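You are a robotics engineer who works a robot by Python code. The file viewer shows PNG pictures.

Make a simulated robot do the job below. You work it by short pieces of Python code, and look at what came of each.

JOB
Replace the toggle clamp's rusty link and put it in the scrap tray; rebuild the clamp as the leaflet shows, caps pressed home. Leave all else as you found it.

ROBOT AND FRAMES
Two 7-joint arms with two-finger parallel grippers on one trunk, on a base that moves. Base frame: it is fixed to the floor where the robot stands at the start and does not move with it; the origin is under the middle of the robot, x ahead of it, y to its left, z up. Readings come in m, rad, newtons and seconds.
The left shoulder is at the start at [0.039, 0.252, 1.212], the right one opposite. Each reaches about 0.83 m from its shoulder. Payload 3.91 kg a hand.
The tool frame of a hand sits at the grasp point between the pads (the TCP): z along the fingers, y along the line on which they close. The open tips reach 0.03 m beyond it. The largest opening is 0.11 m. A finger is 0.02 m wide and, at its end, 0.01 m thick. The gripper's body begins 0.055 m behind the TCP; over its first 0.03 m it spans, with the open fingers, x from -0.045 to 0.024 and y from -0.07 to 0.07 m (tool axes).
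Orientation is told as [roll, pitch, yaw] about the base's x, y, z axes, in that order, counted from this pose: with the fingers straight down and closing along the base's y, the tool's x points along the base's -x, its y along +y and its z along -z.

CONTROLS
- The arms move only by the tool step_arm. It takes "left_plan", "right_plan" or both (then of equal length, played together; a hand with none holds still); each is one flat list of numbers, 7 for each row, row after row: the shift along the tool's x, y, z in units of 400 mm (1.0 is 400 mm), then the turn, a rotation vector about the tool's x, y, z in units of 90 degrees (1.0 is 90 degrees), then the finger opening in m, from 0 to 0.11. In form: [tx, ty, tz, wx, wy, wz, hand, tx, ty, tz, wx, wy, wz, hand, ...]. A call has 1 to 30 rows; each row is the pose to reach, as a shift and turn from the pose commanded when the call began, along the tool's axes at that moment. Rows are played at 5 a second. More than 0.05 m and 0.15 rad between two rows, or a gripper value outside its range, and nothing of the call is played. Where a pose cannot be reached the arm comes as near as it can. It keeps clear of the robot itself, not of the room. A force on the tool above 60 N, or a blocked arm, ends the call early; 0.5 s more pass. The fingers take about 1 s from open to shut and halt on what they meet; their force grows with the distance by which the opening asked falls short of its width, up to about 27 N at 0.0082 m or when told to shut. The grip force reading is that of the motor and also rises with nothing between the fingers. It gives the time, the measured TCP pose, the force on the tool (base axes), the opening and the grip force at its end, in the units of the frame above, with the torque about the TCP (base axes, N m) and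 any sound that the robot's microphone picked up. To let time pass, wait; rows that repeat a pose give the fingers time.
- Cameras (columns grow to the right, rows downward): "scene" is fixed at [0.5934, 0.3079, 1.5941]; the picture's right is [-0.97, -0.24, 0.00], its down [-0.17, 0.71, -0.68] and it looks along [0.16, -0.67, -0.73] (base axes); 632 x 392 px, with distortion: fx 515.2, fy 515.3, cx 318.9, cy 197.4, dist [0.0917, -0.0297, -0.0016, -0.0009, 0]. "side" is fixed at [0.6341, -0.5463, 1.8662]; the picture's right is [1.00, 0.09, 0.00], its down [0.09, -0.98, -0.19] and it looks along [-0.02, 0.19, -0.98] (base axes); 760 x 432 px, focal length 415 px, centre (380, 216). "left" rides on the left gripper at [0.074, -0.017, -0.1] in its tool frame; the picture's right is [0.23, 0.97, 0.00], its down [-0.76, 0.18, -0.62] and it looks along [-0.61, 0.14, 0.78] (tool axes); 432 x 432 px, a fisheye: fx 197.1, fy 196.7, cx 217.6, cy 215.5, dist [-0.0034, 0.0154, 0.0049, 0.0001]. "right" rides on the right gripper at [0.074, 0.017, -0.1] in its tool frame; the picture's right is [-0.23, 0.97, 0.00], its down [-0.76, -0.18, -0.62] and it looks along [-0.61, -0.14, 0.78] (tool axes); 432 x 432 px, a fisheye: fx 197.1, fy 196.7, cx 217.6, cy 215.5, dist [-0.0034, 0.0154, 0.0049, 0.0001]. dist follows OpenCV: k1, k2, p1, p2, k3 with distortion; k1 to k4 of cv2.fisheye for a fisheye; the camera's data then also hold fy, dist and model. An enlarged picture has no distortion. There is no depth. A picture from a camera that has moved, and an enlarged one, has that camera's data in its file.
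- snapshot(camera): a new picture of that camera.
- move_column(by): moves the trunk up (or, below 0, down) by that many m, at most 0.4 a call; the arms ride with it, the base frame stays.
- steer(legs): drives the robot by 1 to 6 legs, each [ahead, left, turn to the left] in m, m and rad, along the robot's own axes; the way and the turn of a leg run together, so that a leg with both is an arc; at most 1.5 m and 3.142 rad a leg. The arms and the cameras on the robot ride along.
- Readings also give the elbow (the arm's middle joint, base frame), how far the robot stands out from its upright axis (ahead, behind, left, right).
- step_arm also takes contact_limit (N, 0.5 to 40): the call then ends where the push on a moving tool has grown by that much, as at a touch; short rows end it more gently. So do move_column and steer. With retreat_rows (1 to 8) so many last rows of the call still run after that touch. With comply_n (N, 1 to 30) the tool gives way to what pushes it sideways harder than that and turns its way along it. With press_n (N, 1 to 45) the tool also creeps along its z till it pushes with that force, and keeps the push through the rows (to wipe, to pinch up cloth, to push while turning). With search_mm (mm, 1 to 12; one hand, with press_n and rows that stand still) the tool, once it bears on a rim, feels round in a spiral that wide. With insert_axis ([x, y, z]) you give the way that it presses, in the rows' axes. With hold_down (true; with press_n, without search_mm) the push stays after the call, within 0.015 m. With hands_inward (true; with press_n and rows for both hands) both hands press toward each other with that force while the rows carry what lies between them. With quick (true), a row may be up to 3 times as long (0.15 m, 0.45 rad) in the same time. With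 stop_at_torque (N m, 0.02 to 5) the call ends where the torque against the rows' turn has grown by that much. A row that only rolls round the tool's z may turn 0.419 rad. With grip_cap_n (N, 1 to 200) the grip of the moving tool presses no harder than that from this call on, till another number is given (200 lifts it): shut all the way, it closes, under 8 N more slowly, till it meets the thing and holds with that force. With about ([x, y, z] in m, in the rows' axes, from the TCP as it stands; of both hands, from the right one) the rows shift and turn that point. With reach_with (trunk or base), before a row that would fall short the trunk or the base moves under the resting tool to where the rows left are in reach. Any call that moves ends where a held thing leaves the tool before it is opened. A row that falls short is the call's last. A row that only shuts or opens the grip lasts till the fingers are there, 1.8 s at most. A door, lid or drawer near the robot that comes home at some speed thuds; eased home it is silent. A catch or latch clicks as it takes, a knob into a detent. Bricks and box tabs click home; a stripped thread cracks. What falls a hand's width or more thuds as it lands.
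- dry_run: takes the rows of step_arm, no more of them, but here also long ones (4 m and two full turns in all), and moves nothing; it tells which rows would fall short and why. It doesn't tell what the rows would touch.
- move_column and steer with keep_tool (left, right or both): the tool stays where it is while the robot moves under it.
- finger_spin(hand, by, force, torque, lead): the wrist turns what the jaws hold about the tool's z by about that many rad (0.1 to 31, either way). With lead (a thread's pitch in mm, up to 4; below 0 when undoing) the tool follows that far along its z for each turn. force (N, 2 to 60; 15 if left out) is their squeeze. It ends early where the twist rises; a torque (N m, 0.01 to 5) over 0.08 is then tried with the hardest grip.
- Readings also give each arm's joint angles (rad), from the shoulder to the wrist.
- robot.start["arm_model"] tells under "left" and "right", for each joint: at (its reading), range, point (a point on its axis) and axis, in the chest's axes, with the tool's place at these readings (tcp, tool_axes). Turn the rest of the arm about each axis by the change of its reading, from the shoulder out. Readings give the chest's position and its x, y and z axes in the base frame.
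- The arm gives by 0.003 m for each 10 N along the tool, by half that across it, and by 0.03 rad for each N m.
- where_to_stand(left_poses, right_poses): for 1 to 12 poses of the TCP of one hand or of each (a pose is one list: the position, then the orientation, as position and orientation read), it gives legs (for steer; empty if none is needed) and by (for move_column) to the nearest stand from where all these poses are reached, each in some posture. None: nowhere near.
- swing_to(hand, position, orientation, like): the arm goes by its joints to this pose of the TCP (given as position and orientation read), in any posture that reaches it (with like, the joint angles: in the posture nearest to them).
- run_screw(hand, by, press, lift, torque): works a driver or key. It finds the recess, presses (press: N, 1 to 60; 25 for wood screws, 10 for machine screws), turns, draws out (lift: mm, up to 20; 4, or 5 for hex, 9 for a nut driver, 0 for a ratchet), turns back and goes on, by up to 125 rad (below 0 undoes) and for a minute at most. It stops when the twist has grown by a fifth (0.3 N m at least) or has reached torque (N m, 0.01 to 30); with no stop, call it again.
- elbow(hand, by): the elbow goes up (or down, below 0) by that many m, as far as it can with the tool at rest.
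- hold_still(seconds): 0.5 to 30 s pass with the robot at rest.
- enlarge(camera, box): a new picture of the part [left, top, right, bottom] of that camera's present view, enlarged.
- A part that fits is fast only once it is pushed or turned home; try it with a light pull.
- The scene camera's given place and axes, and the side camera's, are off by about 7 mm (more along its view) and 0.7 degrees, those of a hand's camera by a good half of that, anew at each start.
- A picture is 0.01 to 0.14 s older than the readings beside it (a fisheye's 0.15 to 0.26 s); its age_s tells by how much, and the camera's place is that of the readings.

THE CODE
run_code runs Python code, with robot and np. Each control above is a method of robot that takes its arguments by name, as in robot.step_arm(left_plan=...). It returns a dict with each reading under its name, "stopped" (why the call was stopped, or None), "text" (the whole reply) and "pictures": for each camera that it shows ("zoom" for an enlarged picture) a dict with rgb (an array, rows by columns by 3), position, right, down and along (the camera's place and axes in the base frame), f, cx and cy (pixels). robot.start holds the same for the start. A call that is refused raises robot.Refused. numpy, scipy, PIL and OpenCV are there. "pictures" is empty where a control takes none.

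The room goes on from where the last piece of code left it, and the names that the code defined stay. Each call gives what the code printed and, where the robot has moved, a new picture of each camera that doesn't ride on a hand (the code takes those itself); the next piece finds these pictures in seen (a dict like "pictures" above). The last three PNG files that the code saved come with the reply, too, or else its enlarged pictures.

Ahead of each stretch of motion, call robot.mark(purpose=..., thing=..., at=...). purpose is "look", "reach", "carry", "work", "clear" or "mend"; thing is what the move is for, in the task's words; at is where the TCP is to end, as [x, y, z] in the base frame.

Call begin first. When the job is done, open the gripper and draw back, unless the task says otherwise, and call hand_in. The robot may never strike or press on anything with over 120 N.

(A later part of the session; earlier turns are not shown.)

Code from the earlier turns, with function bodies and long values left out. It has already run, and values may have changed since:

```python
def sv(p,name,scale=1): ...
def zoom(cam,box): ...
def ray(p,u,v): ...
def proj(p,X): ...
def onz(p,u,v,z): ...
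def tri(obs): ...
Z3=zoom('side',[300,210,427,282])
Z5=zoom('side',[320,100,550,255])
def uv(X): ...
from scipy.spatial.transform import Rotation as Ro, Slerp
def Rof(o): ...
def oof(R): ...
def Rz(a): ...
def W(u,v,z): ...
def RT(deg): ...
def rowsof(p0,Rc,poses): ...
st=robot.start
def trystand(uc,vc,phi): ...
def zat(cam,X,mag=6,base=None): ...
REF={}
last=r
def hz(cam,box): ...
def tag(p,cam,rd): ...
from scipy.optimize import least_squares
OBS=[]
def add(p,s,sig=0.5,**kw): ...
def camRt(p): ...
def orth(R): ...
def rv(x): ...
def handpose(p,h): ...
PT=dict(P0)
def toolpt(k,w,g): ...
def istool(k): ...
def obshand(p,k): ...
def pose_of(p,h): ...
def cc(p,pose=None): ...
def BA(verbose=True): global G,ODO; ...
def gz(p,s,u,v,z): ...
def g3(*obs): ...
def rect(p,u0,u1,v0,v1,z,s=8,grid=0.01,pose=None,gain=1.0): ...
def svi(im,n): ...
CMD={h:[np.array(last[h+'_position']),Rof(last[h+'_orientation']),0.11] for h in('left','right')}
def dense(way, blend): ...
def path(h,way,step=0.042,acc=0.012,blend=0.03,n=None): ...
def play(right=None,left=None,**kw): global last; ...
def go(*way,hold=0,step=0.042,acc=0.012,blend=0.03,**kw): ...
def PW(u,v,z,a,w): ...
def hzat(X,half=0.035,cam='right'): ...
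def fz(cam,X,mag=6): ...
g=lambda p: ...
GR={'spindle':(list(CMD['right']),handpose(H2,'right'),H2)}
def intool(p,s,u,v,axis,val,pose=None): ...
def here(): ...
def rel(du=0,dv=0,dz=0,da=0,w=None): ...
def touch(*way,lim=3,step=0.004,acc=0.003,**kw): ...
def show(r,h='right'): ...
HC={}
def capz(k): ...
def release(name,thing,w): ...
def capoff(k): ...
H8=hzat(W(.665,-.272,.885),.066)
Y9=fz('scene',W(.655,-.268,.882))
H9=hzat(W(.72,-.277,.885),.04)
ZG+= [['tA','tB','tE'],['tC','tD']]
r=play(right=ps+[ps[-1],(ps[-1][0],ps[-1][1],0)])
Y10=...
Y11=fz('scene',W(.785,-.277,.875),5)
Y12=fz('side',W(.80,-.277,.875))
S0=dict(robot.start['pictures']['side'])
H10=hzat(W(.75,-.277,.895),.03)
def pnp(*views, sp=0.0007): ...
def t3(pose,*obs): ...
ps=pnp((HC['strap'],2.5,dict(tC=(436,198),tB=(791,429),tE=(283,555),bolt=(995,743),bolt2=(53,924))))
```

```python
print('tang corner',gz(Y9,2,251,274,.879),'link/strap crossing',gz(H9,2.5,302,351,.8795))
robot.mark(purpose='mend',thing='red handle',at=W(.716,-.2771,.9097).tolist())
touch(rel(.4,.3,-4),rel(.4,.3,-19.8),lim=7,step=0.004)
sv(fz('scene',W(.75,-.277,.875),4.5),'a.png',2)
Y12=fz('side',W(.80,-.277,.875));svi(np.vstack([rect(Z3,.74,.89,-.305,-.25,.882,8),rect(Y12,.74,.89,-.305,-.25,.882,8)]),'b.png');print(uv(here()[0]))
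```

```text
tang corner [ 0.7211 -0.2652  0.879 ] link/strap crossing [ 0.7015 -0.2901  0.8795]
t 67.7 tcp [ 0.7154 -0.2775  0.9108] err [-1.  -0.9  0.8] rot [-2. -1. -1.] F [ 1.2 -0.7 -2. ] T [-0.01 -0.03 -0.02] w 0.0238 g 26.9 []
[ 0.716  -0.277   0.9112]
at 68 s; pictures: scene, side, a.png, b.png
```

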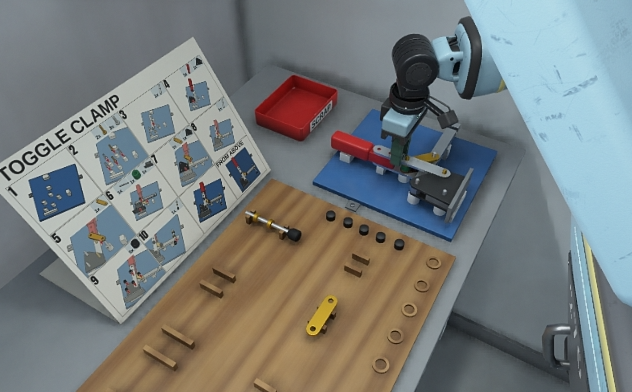

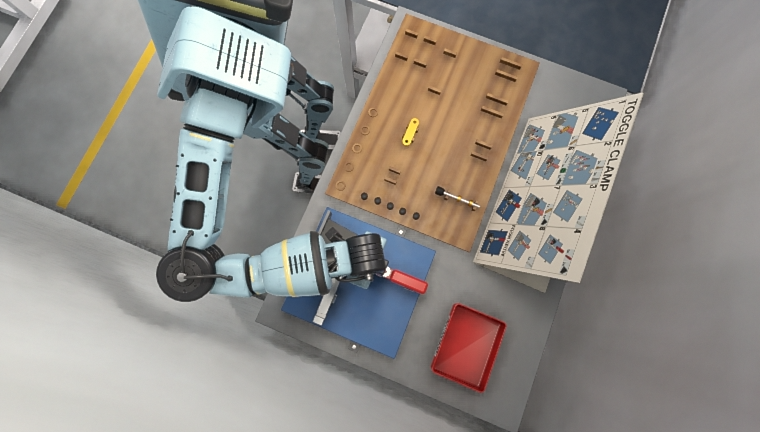

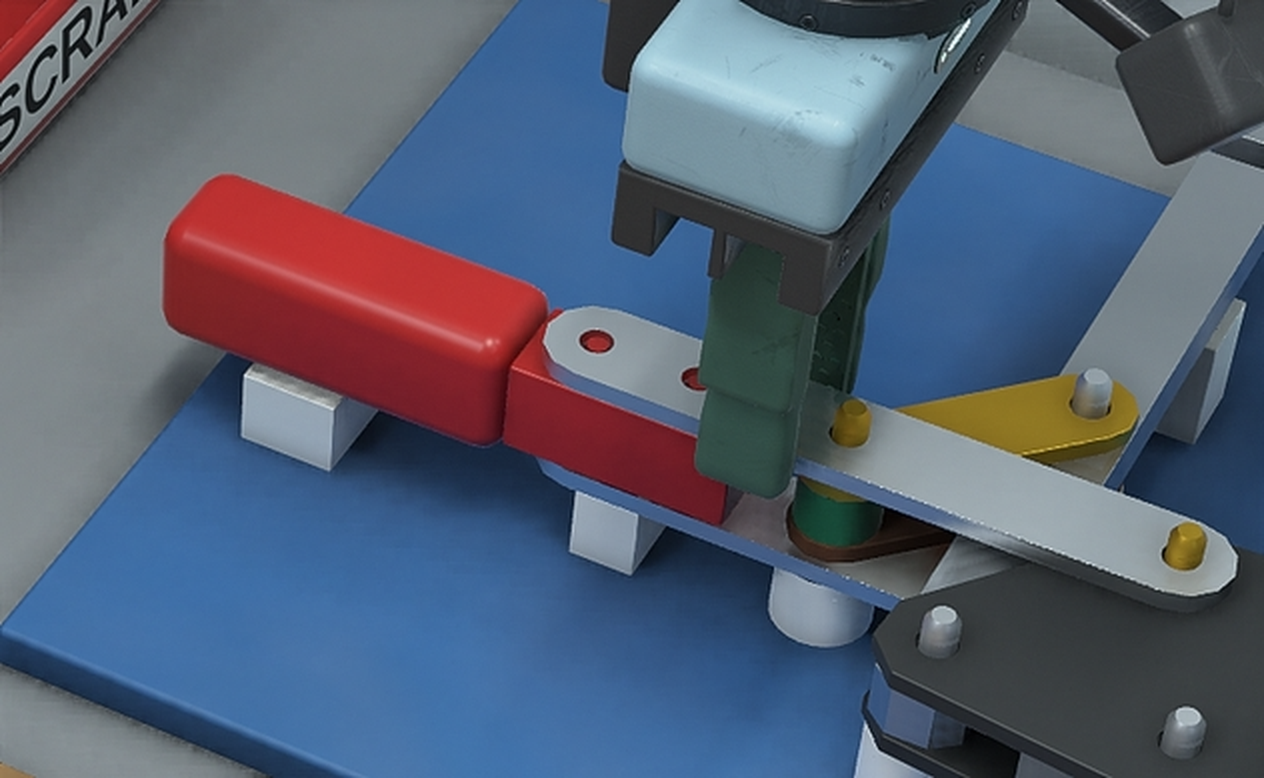

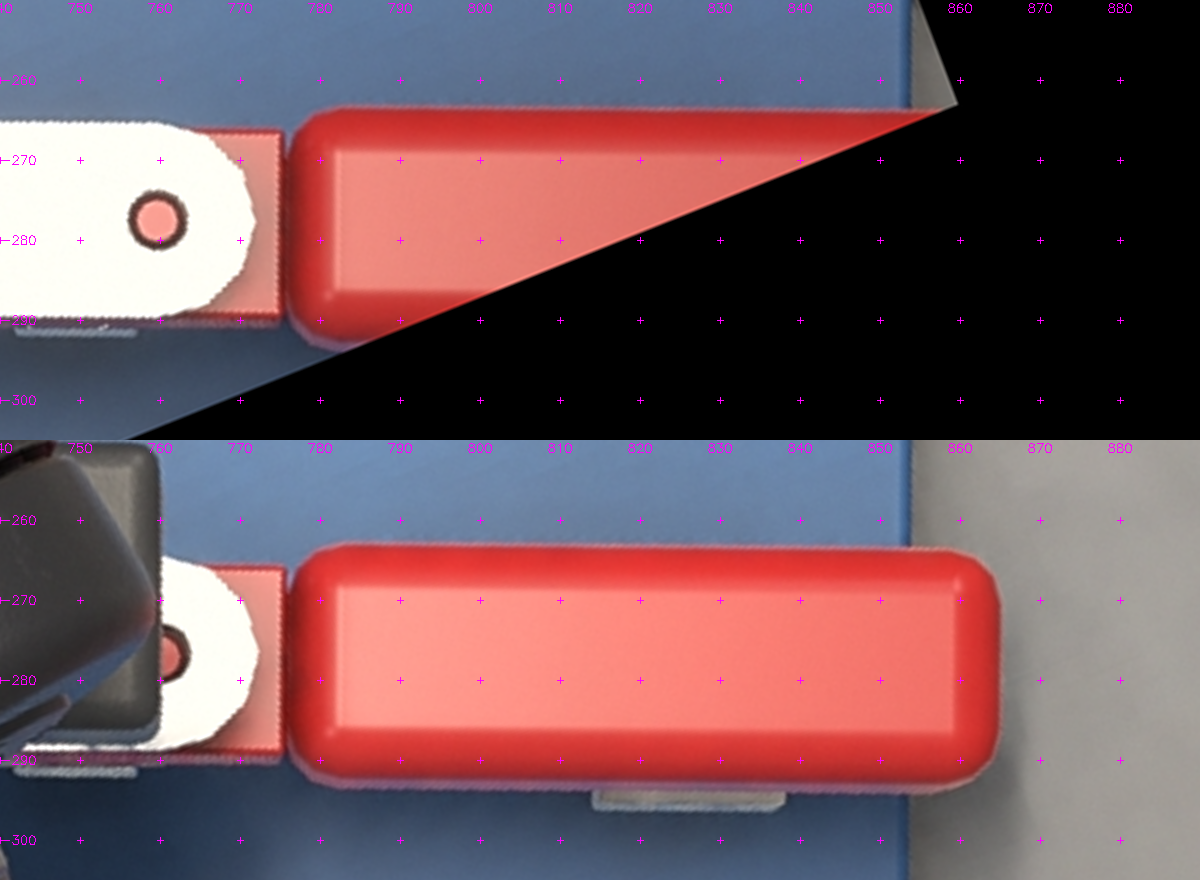

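```python
robot.mark(purpose='mend',thing='upper handle strap',at=W(.7105,-.277,.912).tolist())
a=rel(0,-.3,-1.2)
play(right=[a,(a[0],a[1],.034)])
ps=path('right',[PW(.7105,-.277,.9122,-.25,.034)],acc=0.004)
play(right=ps)
Y13=fz('scene',W(.69,-.275,.885));sv(Y13,'a.png',2)
H11=hzat(W(.68,-.277,.885),.066);sv(H11,'b.png',2.5);print(uv(here()[0]))
```

```text
t 68.4 tcp [ 0.7153 -0.2765  0.9092] err [-1.1  0.4  0.4] rot [-0. -3. -1.] F [-0.1  0.6  0. ] T [-0.01 -0.02 -0.07] w 0.0339 g 0.1 []
t 69.4 tcp [ 0.7111 -0.2761  0.9131] err [0.6 0.9 0.9] rot [-0. -3. -1.] F [-0.3  0.1 -0.7] T [-0.01  0.02  0.01] w 0.0339 g 0.0 []
[ 0.7109 -0.2764  0.9133]
at 69 s; pictures: scene, side, a.png, b.png
```

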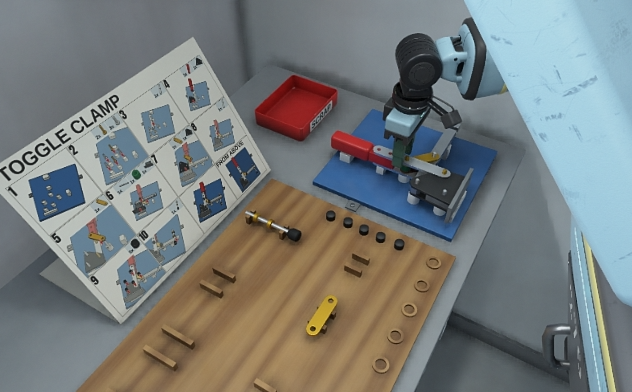

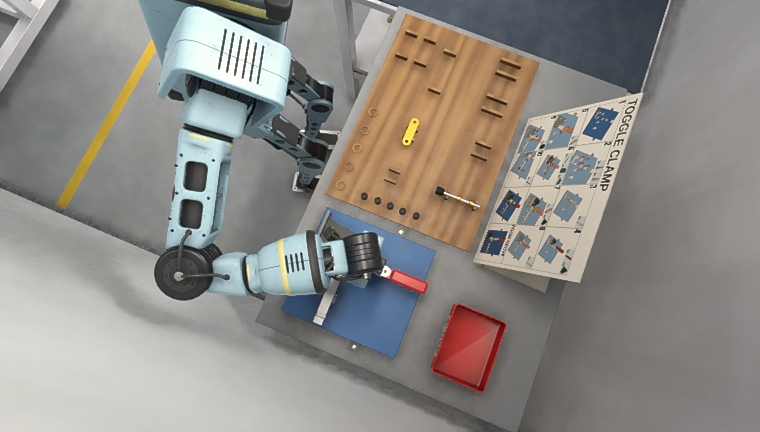

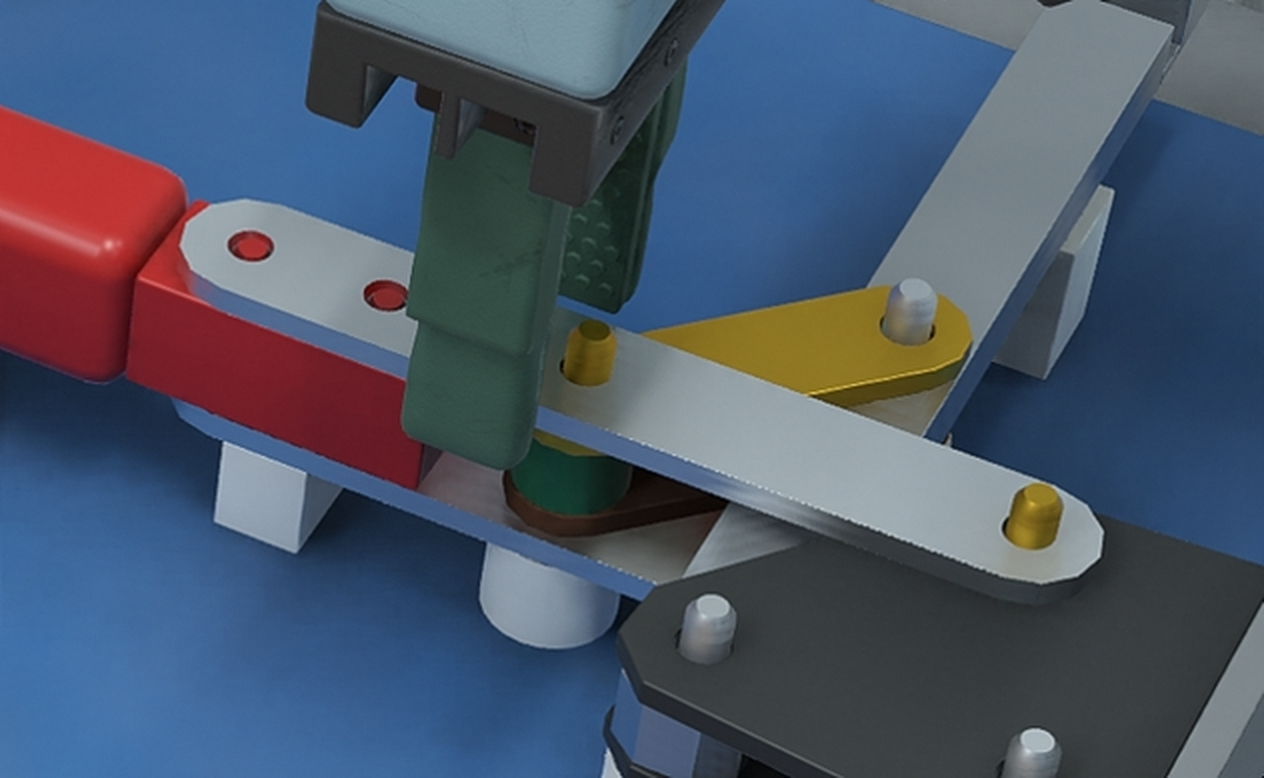

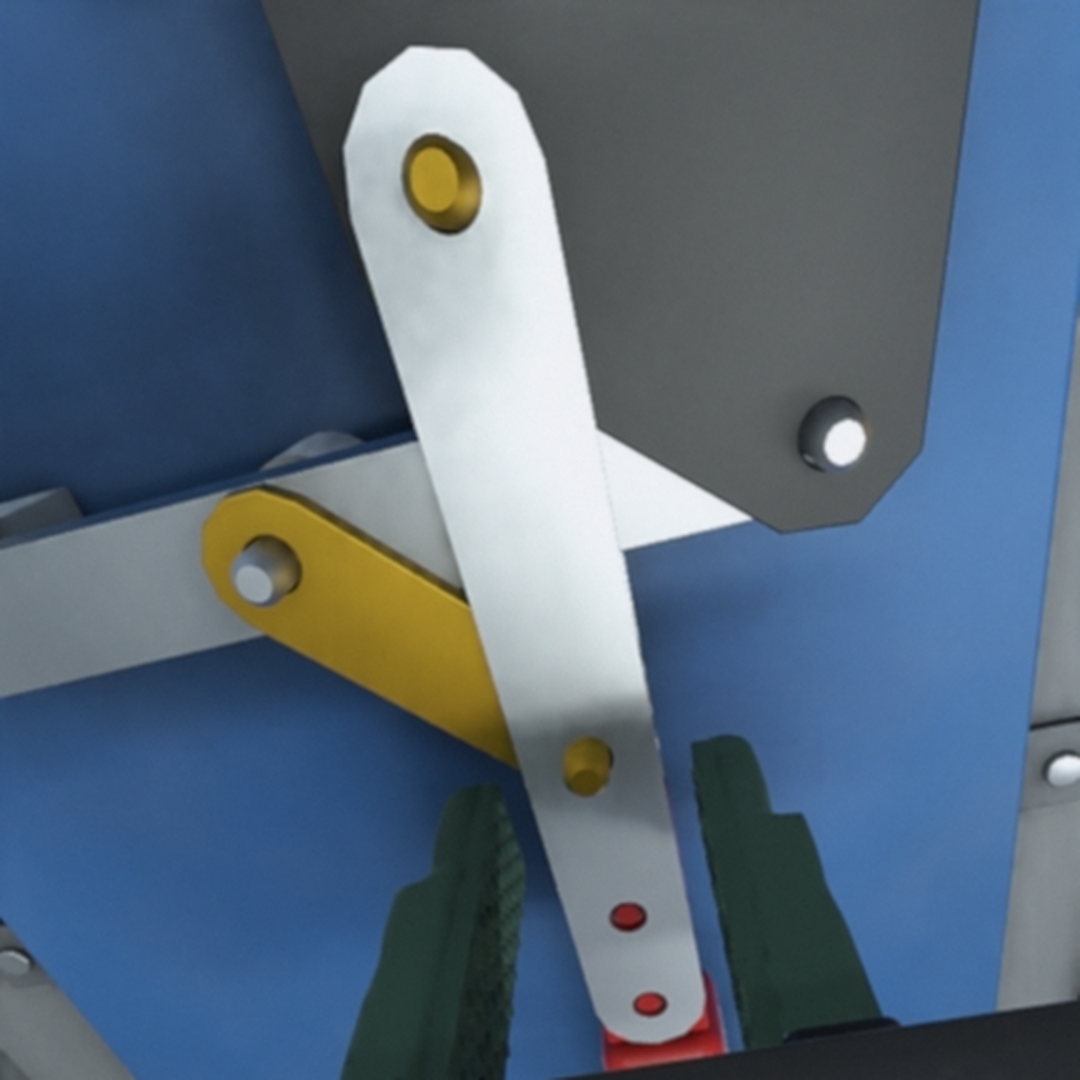

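```python
ps=pnp((H11,2.5,dict(tC=(433,180),tB=(845,442),tE=(254,585),tD=(586,779),bolt=(1063,769))))
dz=float(np.clip((0.9118-ps[0][2])*1000,-1.5,0));print(dz)
robot.mark(purpose='reach',thing='upper handle strap',at=W(.7105,-.277,.912).tolist())
a=rel(-.3,-.3,dz);r=play(right=[a,(a[0],a[1],0)])
GR['strap']=(list(CMD['right']),here());print(uv(here()[0]))
if .022<r['right_width']<.025 and np.linalg.norm(r['right_force'])<6:
    robot.mark(purpose='work',thing='upper handle strap',at=W(.7105,-.2771,.932).tolist())
    touch(rel(0,0,19),lim=10,step=0.005)
    HC['strap']=hzat(W(.68,-.277,.905),.066);sv(HC['strap'],'a.png',2.5);Y10=fz('scene',W(.69,-.275,.895));sv(Y10,'c.png',2)
```

```text
pnp [ 0.7112 -0.2766  0.9126] vs cmd [0.7 0.4 0.4] [-2.  -2.9  0.2] res [ 1.4  0.6 -1.5 -0.5 -0.2 -2.  -0.5  2.4  0.7 -0.3]
-0.8458374628705911
t 70.0 tcp [ 0.7092 -0.2771  0.9121] err [-1.   0.2  0.7] rot [-0. -1. -1.] F [-0.5  0.8 -0.7] T [-0.01  0.1   0.01] w 0.0239 g 27.3 []
[ 0.709  -0.2775  0.9122]
t 71.6 tcp [ 0.709  -0.2771  0.9294] err [-1.2  0.2 -1. ] rot [-0. -3. -1.] F [-0.4 -0.3 -0.8] T [-0.02 -0.03 -0.01] w 0.0239 g 27.0 []
at 72 s; pictures: scene, side, a.png, c.png
```

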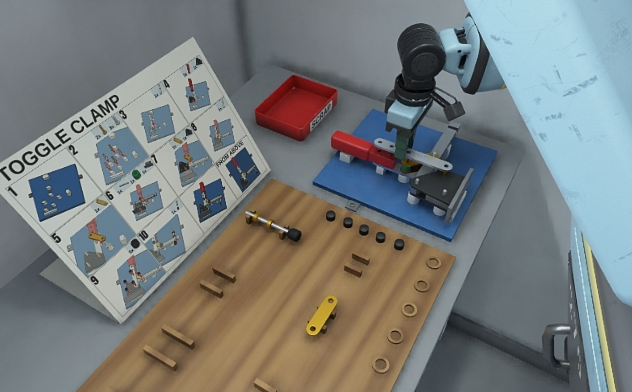

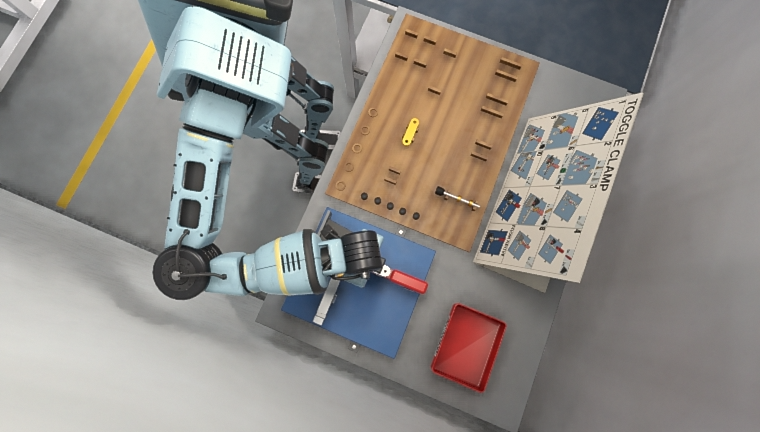

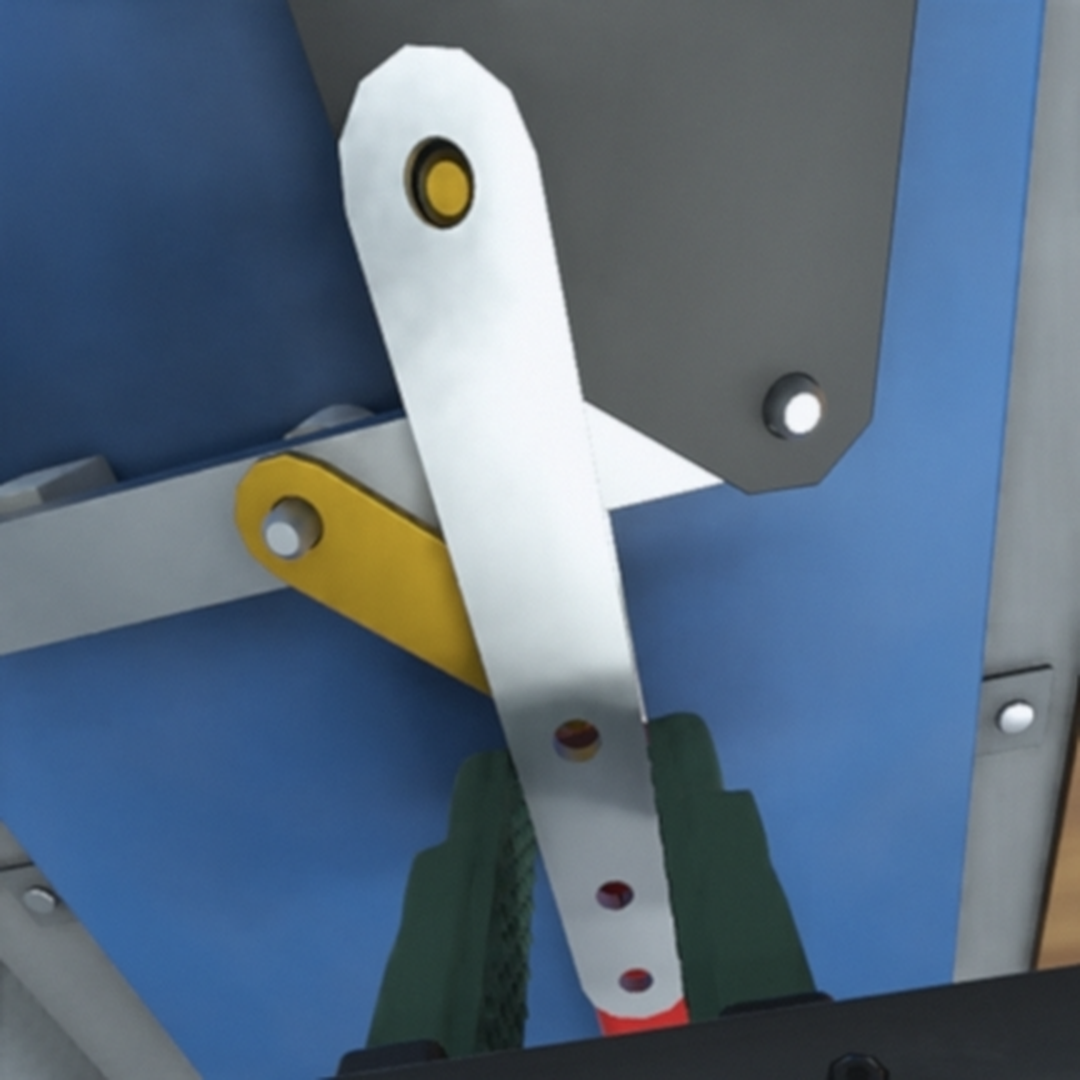

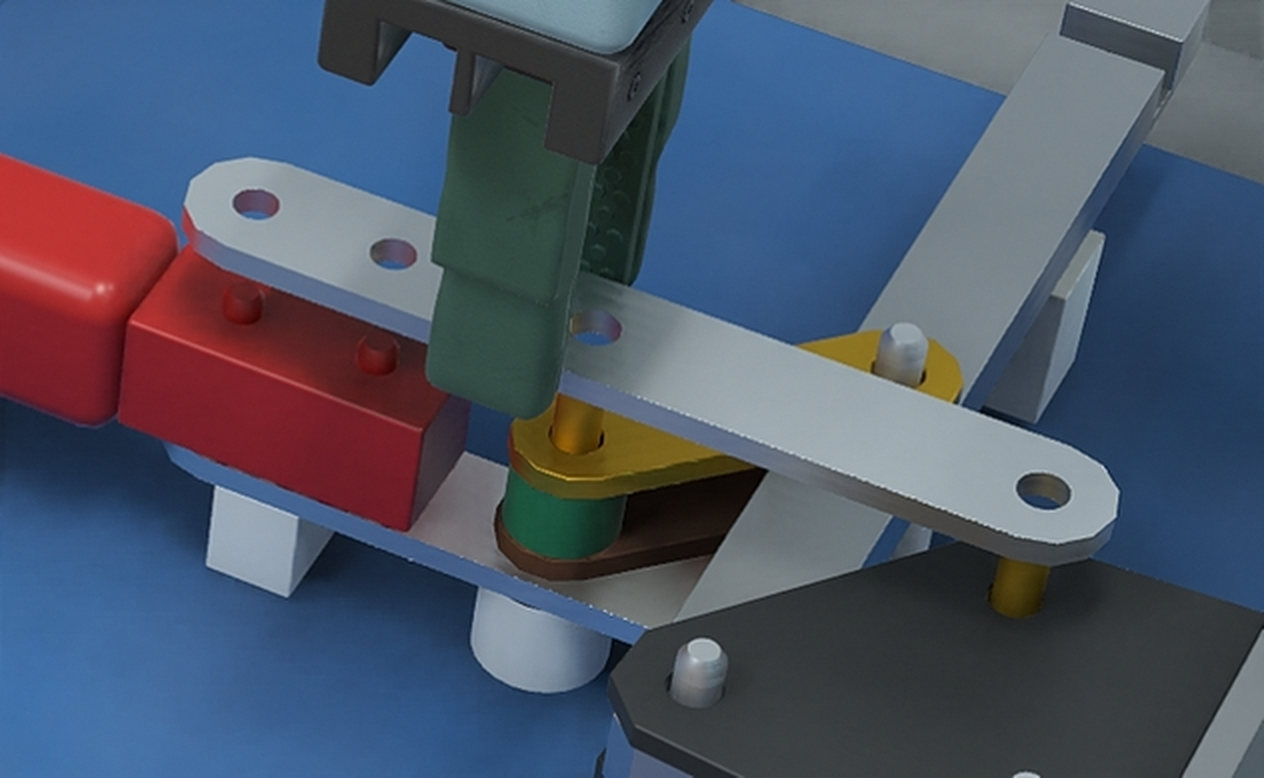

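```python
def dry(ps): return robot.dry_run(right_plan=rowsof(*CMD['right'][:2],ps[:30]))['text']
c=uv(CMD['right'][0])
ps=path('right',[PW(c[0],c[1]+.003,.96,0,0),PW(.70,.05,.96,50,0),PW(.6376,.335,.935,89.8,0),PW(.6376,.335,.876,89.8,0)],acc=0.008,blend=0.04)
print(len(ps),dry(ps))
for n,w in [('arm',[PW(.70,0,.96,50,0),PW(.702,.29,.9,90,0),PW(.702,.29,.87,90,0)]),('ch2',[PW(.86,.245,.95,0,0),PW(.86,.245,.87,0,0)]),('tray',[PW(.97,-.35,.95,0,0),PW(.97,-.35,.86,0,0)])]: print(n,dry(w))
```

```text
22 every row is in reach
arm every row is in reach
ch2 every row is in reach
tray right hand would fall short: row 1, 2 (row 1: joint 1 at its end (1 is at the shoulder); short by 0.007 m and 0.0 rad; the last pose is in reach with the trunk moved by -0.05 m; with reach_with the robot looks for a place from which the rows are in reach)
at 72 s; pictures: scene, side
```

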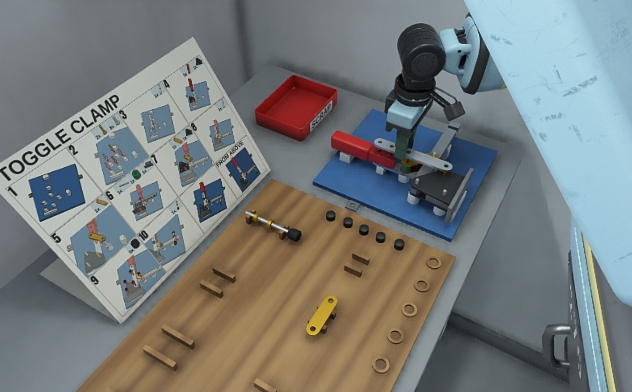

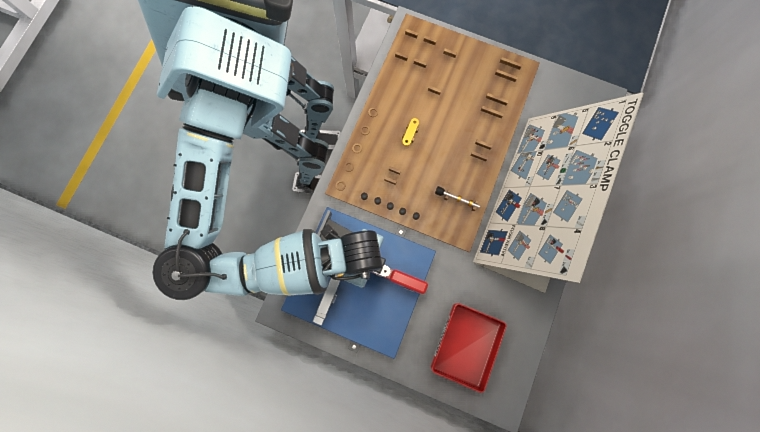

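```python
robot.mark(purpose='carry',thing='upper handle strap',at=W(.6376,.335,.8725).tolist())
r=play(right=ps+[ps[-1]]);print(r['right_joint angles'],r['chest position'])
H12=hzat(W(.6376,.305,.845),.066);sv(H12,'a.png',2.5);print(uv(here()[0]))
```

```text
t 77.5 tcp [0.6378 0.3354 0.8752] err [ 0.2  0.4 -0.8] rot [-4. -2. -2.] F [ 0.  -0.4 -1.7] T [ 0.    0.03 -0.02] w 0.0239 g 26.9 []
[1.459, -0.04, -1.517, 1.4, 1.145, -1.571, 0.161] [0.3161, 0.0448, 1.2188]
[0.6379 0.3358 0.8757]
at 78 s; pictures: scene, side, a.png
```

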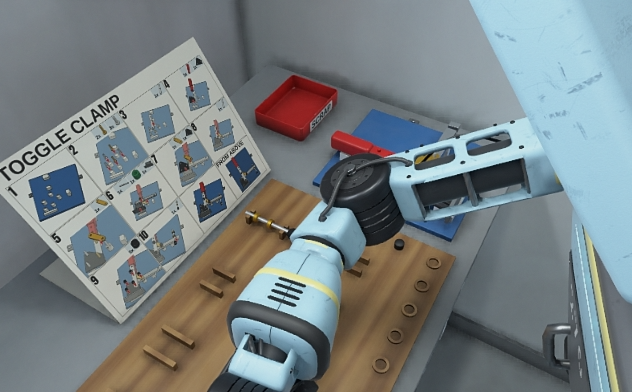

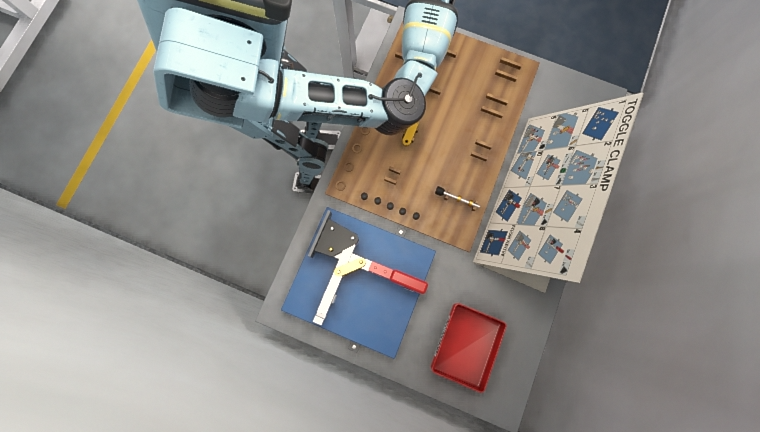

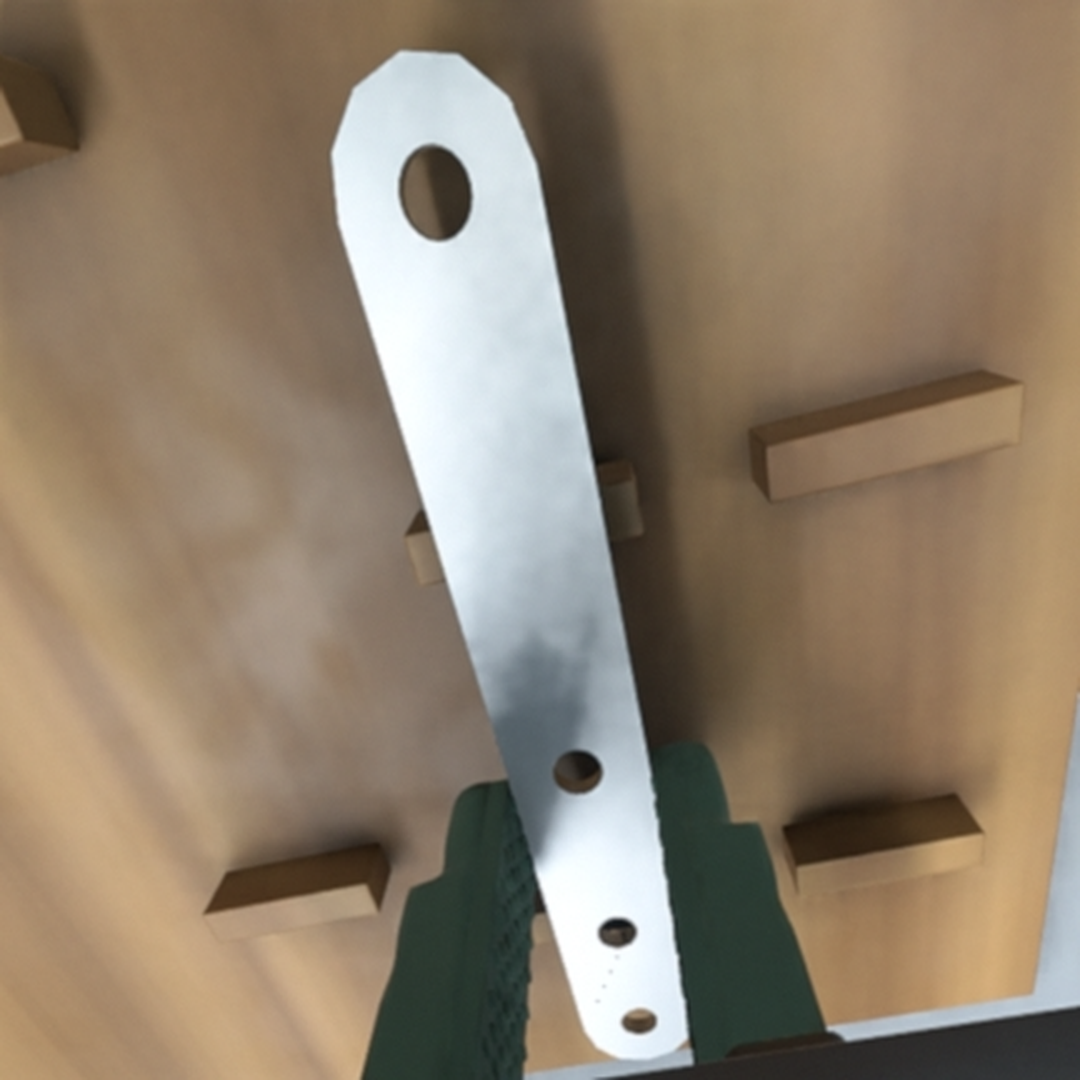

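```python
print([gz(H12,2.5,a,b,.8395) for a,b in [(894,444),(205,914),(383,880)]],uv(PT['s1']),uv(PT['a1']),uv(PT['a2']))
for p,a in [(HC['strap'],[(440,183),(577,740),(636,980)]),(H12,[(436,193),(578,772),(639,1021)])]: print([intool(p,2.5,x,y,2,.028) for x,y in a])
play(right=[rel(0,0,-2),rel(0,0,-3.5)])
if last['right_force'][2]<8: release('strap','upper handle strap',.036)
T1=fz('side',W(.675,-.275,.88));svi(rect(T1,.575,.78,-.34,-.195,.879,7),'a.png')
```

```text
[array([0.5828, 0.2888, 0.8395]), array([0.7209, 0.3444, 0.8395]), array([0.6821, 0.3445, 0.8395])] [0.5829 0.2873 0.8395] [0.7017 0.2276 0.8397] [0.7025 0.3481 0.8376]
[array([87.5,  0. , 28. ]), array([10.3,  0. , 28. ]), array([-50.7,  -0. ,  28. ])]
[array([87.4, -0. , 28. ]), array([10. , -0.1, 28. ]), array([-51.1,  -0.2,  28. ])]
t 78.3 tcp [0.6377 0.3351 0.872 ] err [ 0.1  0.1 -0.5] rot [ 2. -3. -2.] F [ 0.1  0.  -0.1] T [ 0.08 -0.02 -0.02] w 0.0239 g 26.6 []
t 78.9 tcp [0.6376 0.335  0.872 ] err [ 0.  -0.  -0.5] rot [-0. -3. -2.] F [ 0.2 -0.4 -1.1] T [-0.01 -0.01 -0.01] w 0.0358 g 0.0 []
at 79 s; pictures: scene, side, a.png
```

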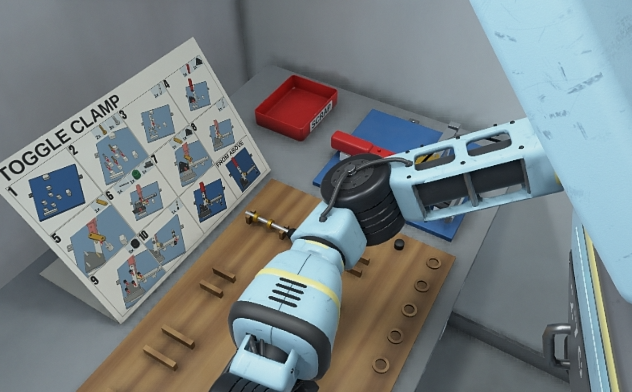

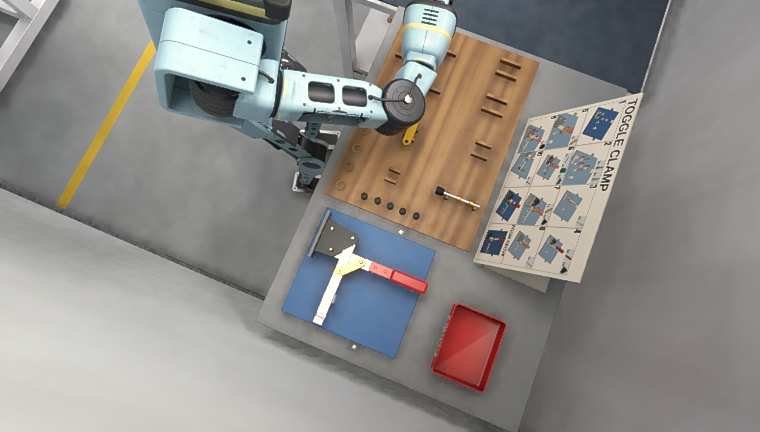

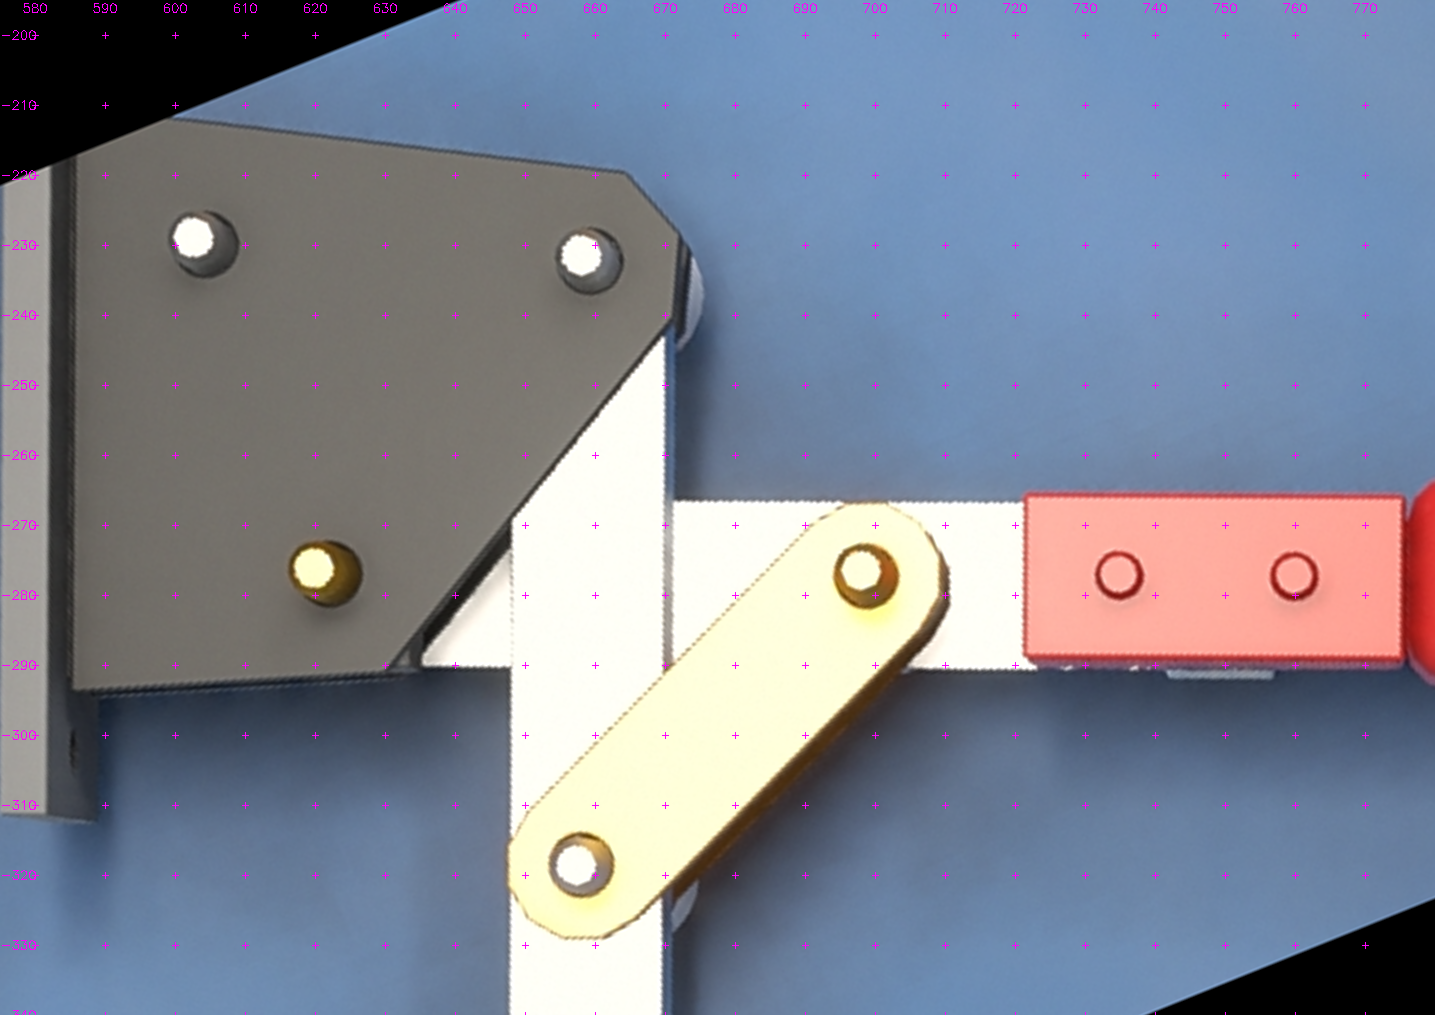

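```python
add(H12,2.5,s1=(894,444))
OBS[:]=[o for o in OBS if o[1]!='a2']
add(T1,1,**{k:tuple(proj(cc(T1),W(.575+a/7000,-.195-b/7000,.879))) for k,(a,b) in dict(tA=(193,237),tB=(581,255),tC=(314,568),tD=(861,570),tE=(576,865)).items()})
BA(['tA','tB','tC','tD','tE','p1','p2','ch1','k1','k2','l1','l2'])
print('link rest',gz(REF['s_sprest'],2,238,175,.8395),gz(REF['s_sprest'],2,186,300,.8395),'base rest',gz(Z5,2,1035,241,.8395),gz(Z5,2,1010,307,.8395))
c=uv(CMD['right'][0])
robot.mark(purpose='reach',thing='upper link',at=W(.6786,-.298,.9068).tolist())
ps=path('right',[PW(c[0],c[1],.93,89.8,.036),PW(.70,0,.965,70,.036),PW(.6786,-.298,.965,45.4,.036),PW(.6786,-.298,.925,45.4,.036)],acc=0.008,blend=0.04)
print(dry(ps))
r=play(right=ps+[ps[-1]]);print(r['right_joint angles'])
H13=hzat(W(.675,-.285,.88),.05);sv(H13,'a.png',2.5);Y14=fz('scene',W(.675,-.285,.885));sv(Y14,'b.png',2);print(uv(here()[0]))
```

```text
cost 123.2 rms 0.71 [('left', 0.0, 'bc', array([-0.1, -3.1]))]
scene [  2.4  -4.2 -15.4  -2.6  15.5   9.8] [1.  0.8 2.1 1.1 1.1 1. ]
side [ 2.8 -0.9  1.3  0.1  1.9  0.6] [1.4 1.5 2.1 1.5 1.5 0.7]
left [ 3.5  1.1  0.6 -5.9 -0.6 -4.5] [0.3 0.3 1.9 1.8 1.6 1.3]
right [ 5.5 -2.9 -4.7 -0.1  6.5 -6.2] [0.3 0.2 1.9 1.5 1.2 0.9]
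G [  9.5    0.81  31.63   5.5   18.96 -48.72] [0.06 0.09 1.86 0.07 1.21 2.06] odo [-10.9  -2.8   0.5]
ch1 [ 0.5859 -0.2098  0.8787] [0.3 0.2 1.9]
k1 [ 0.6698 -0.0486  0.839 ] [0.3 0.3 2. ]
k2 [ 0.67   -0.0186  0.839 ] [0.3 0.4 2. ]
l1 [0.6864 0.1165 0.8445] [0.3 0.3 1.9]
l2 [0.686  0.0586 0.8446] [0.3 0.3 1.9]
p1 [ 0.7349 -0.2773  0.8838] [0.3 0.2 1.9]
p2 [ 0.7598 -0.2774  0.8838] [0.3 0.3 1.9]
tA [ 0.6043 -0.2296  0.8869] [0.3 0.2 1.9]
tB [ 0.659  -0.2321  0.8868] [0.3 0.2 1.9]
tC [ 0.6219 -0.2767  0.892 ] [0.3 0.2 1.9]
tD [ 0.6993 -0.2773  0.892 ] [0.3 0.2 1.9]
tE [ 0.6581 -0.3187  0.8868] [0.3 0.3 1.9]
('left', 0.0) [-0.1  0.2  0.1  0.8 -0.  -0.9]
('right', 0.0) [ 0.6 -0.1 -0.1  0.4 -0.7 -0.8]
('right', 1.7) [-0.2  0.  -0.3  0.   0.9  0.8]
('left', 1.7) [ 0.2 -0.   0.  -0.1 -0.3 -0.3]
('left', 1.9) [-0.1  0.2  0.1 -0.1 -0.  -0. ]
('right', 1.9) [-0.3  0.  -0.  -0.  -0.1  0.2]
('right', 4.9) [-0.2 -0.1 -0.3 -0.3  0.7 -0.1]
('right', 6.9) [-0.  -0.4 -0.  -0.3  0.  -0.1]
('right', 8.6) [-0.3 -0.2 -0.3 -0.1  0.1  0.1]
('right', 18.7) [0.3 0.1 0.1 0.  0.1 0. ]
('right', 62.8) [ 0.3  1.1  1.8  0.2 -0.7  0.5]
('right', 77.5) [-0.1 -0.3 -0.1 -0.1 -0.   0.1]
link rest [ 0.6855 -0.0224  0.8395] [ 0.6854 -0.0526  0.8395] base rest [0.8759 0.1317 0.8395] [0.8757 0.0967 0.8395]
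every row is in reach
t 83.9 tcp [ 0.679  -0.2983  0.9242] err [ 0.4 -0.3 -0.8] rot [-1. -2.  2.] F [ 0.1 -0.3  0.1] T [0.04 0.   0.  ] w 0.0358 g 0.0 []
[1.276, 1.833, -1.412, 2.101, 1.48, -1.126, -0.197]
[ 0.6792 -0.2979  0.9249]
at 84 s; pictures: scene, side, a.png, b.png
```

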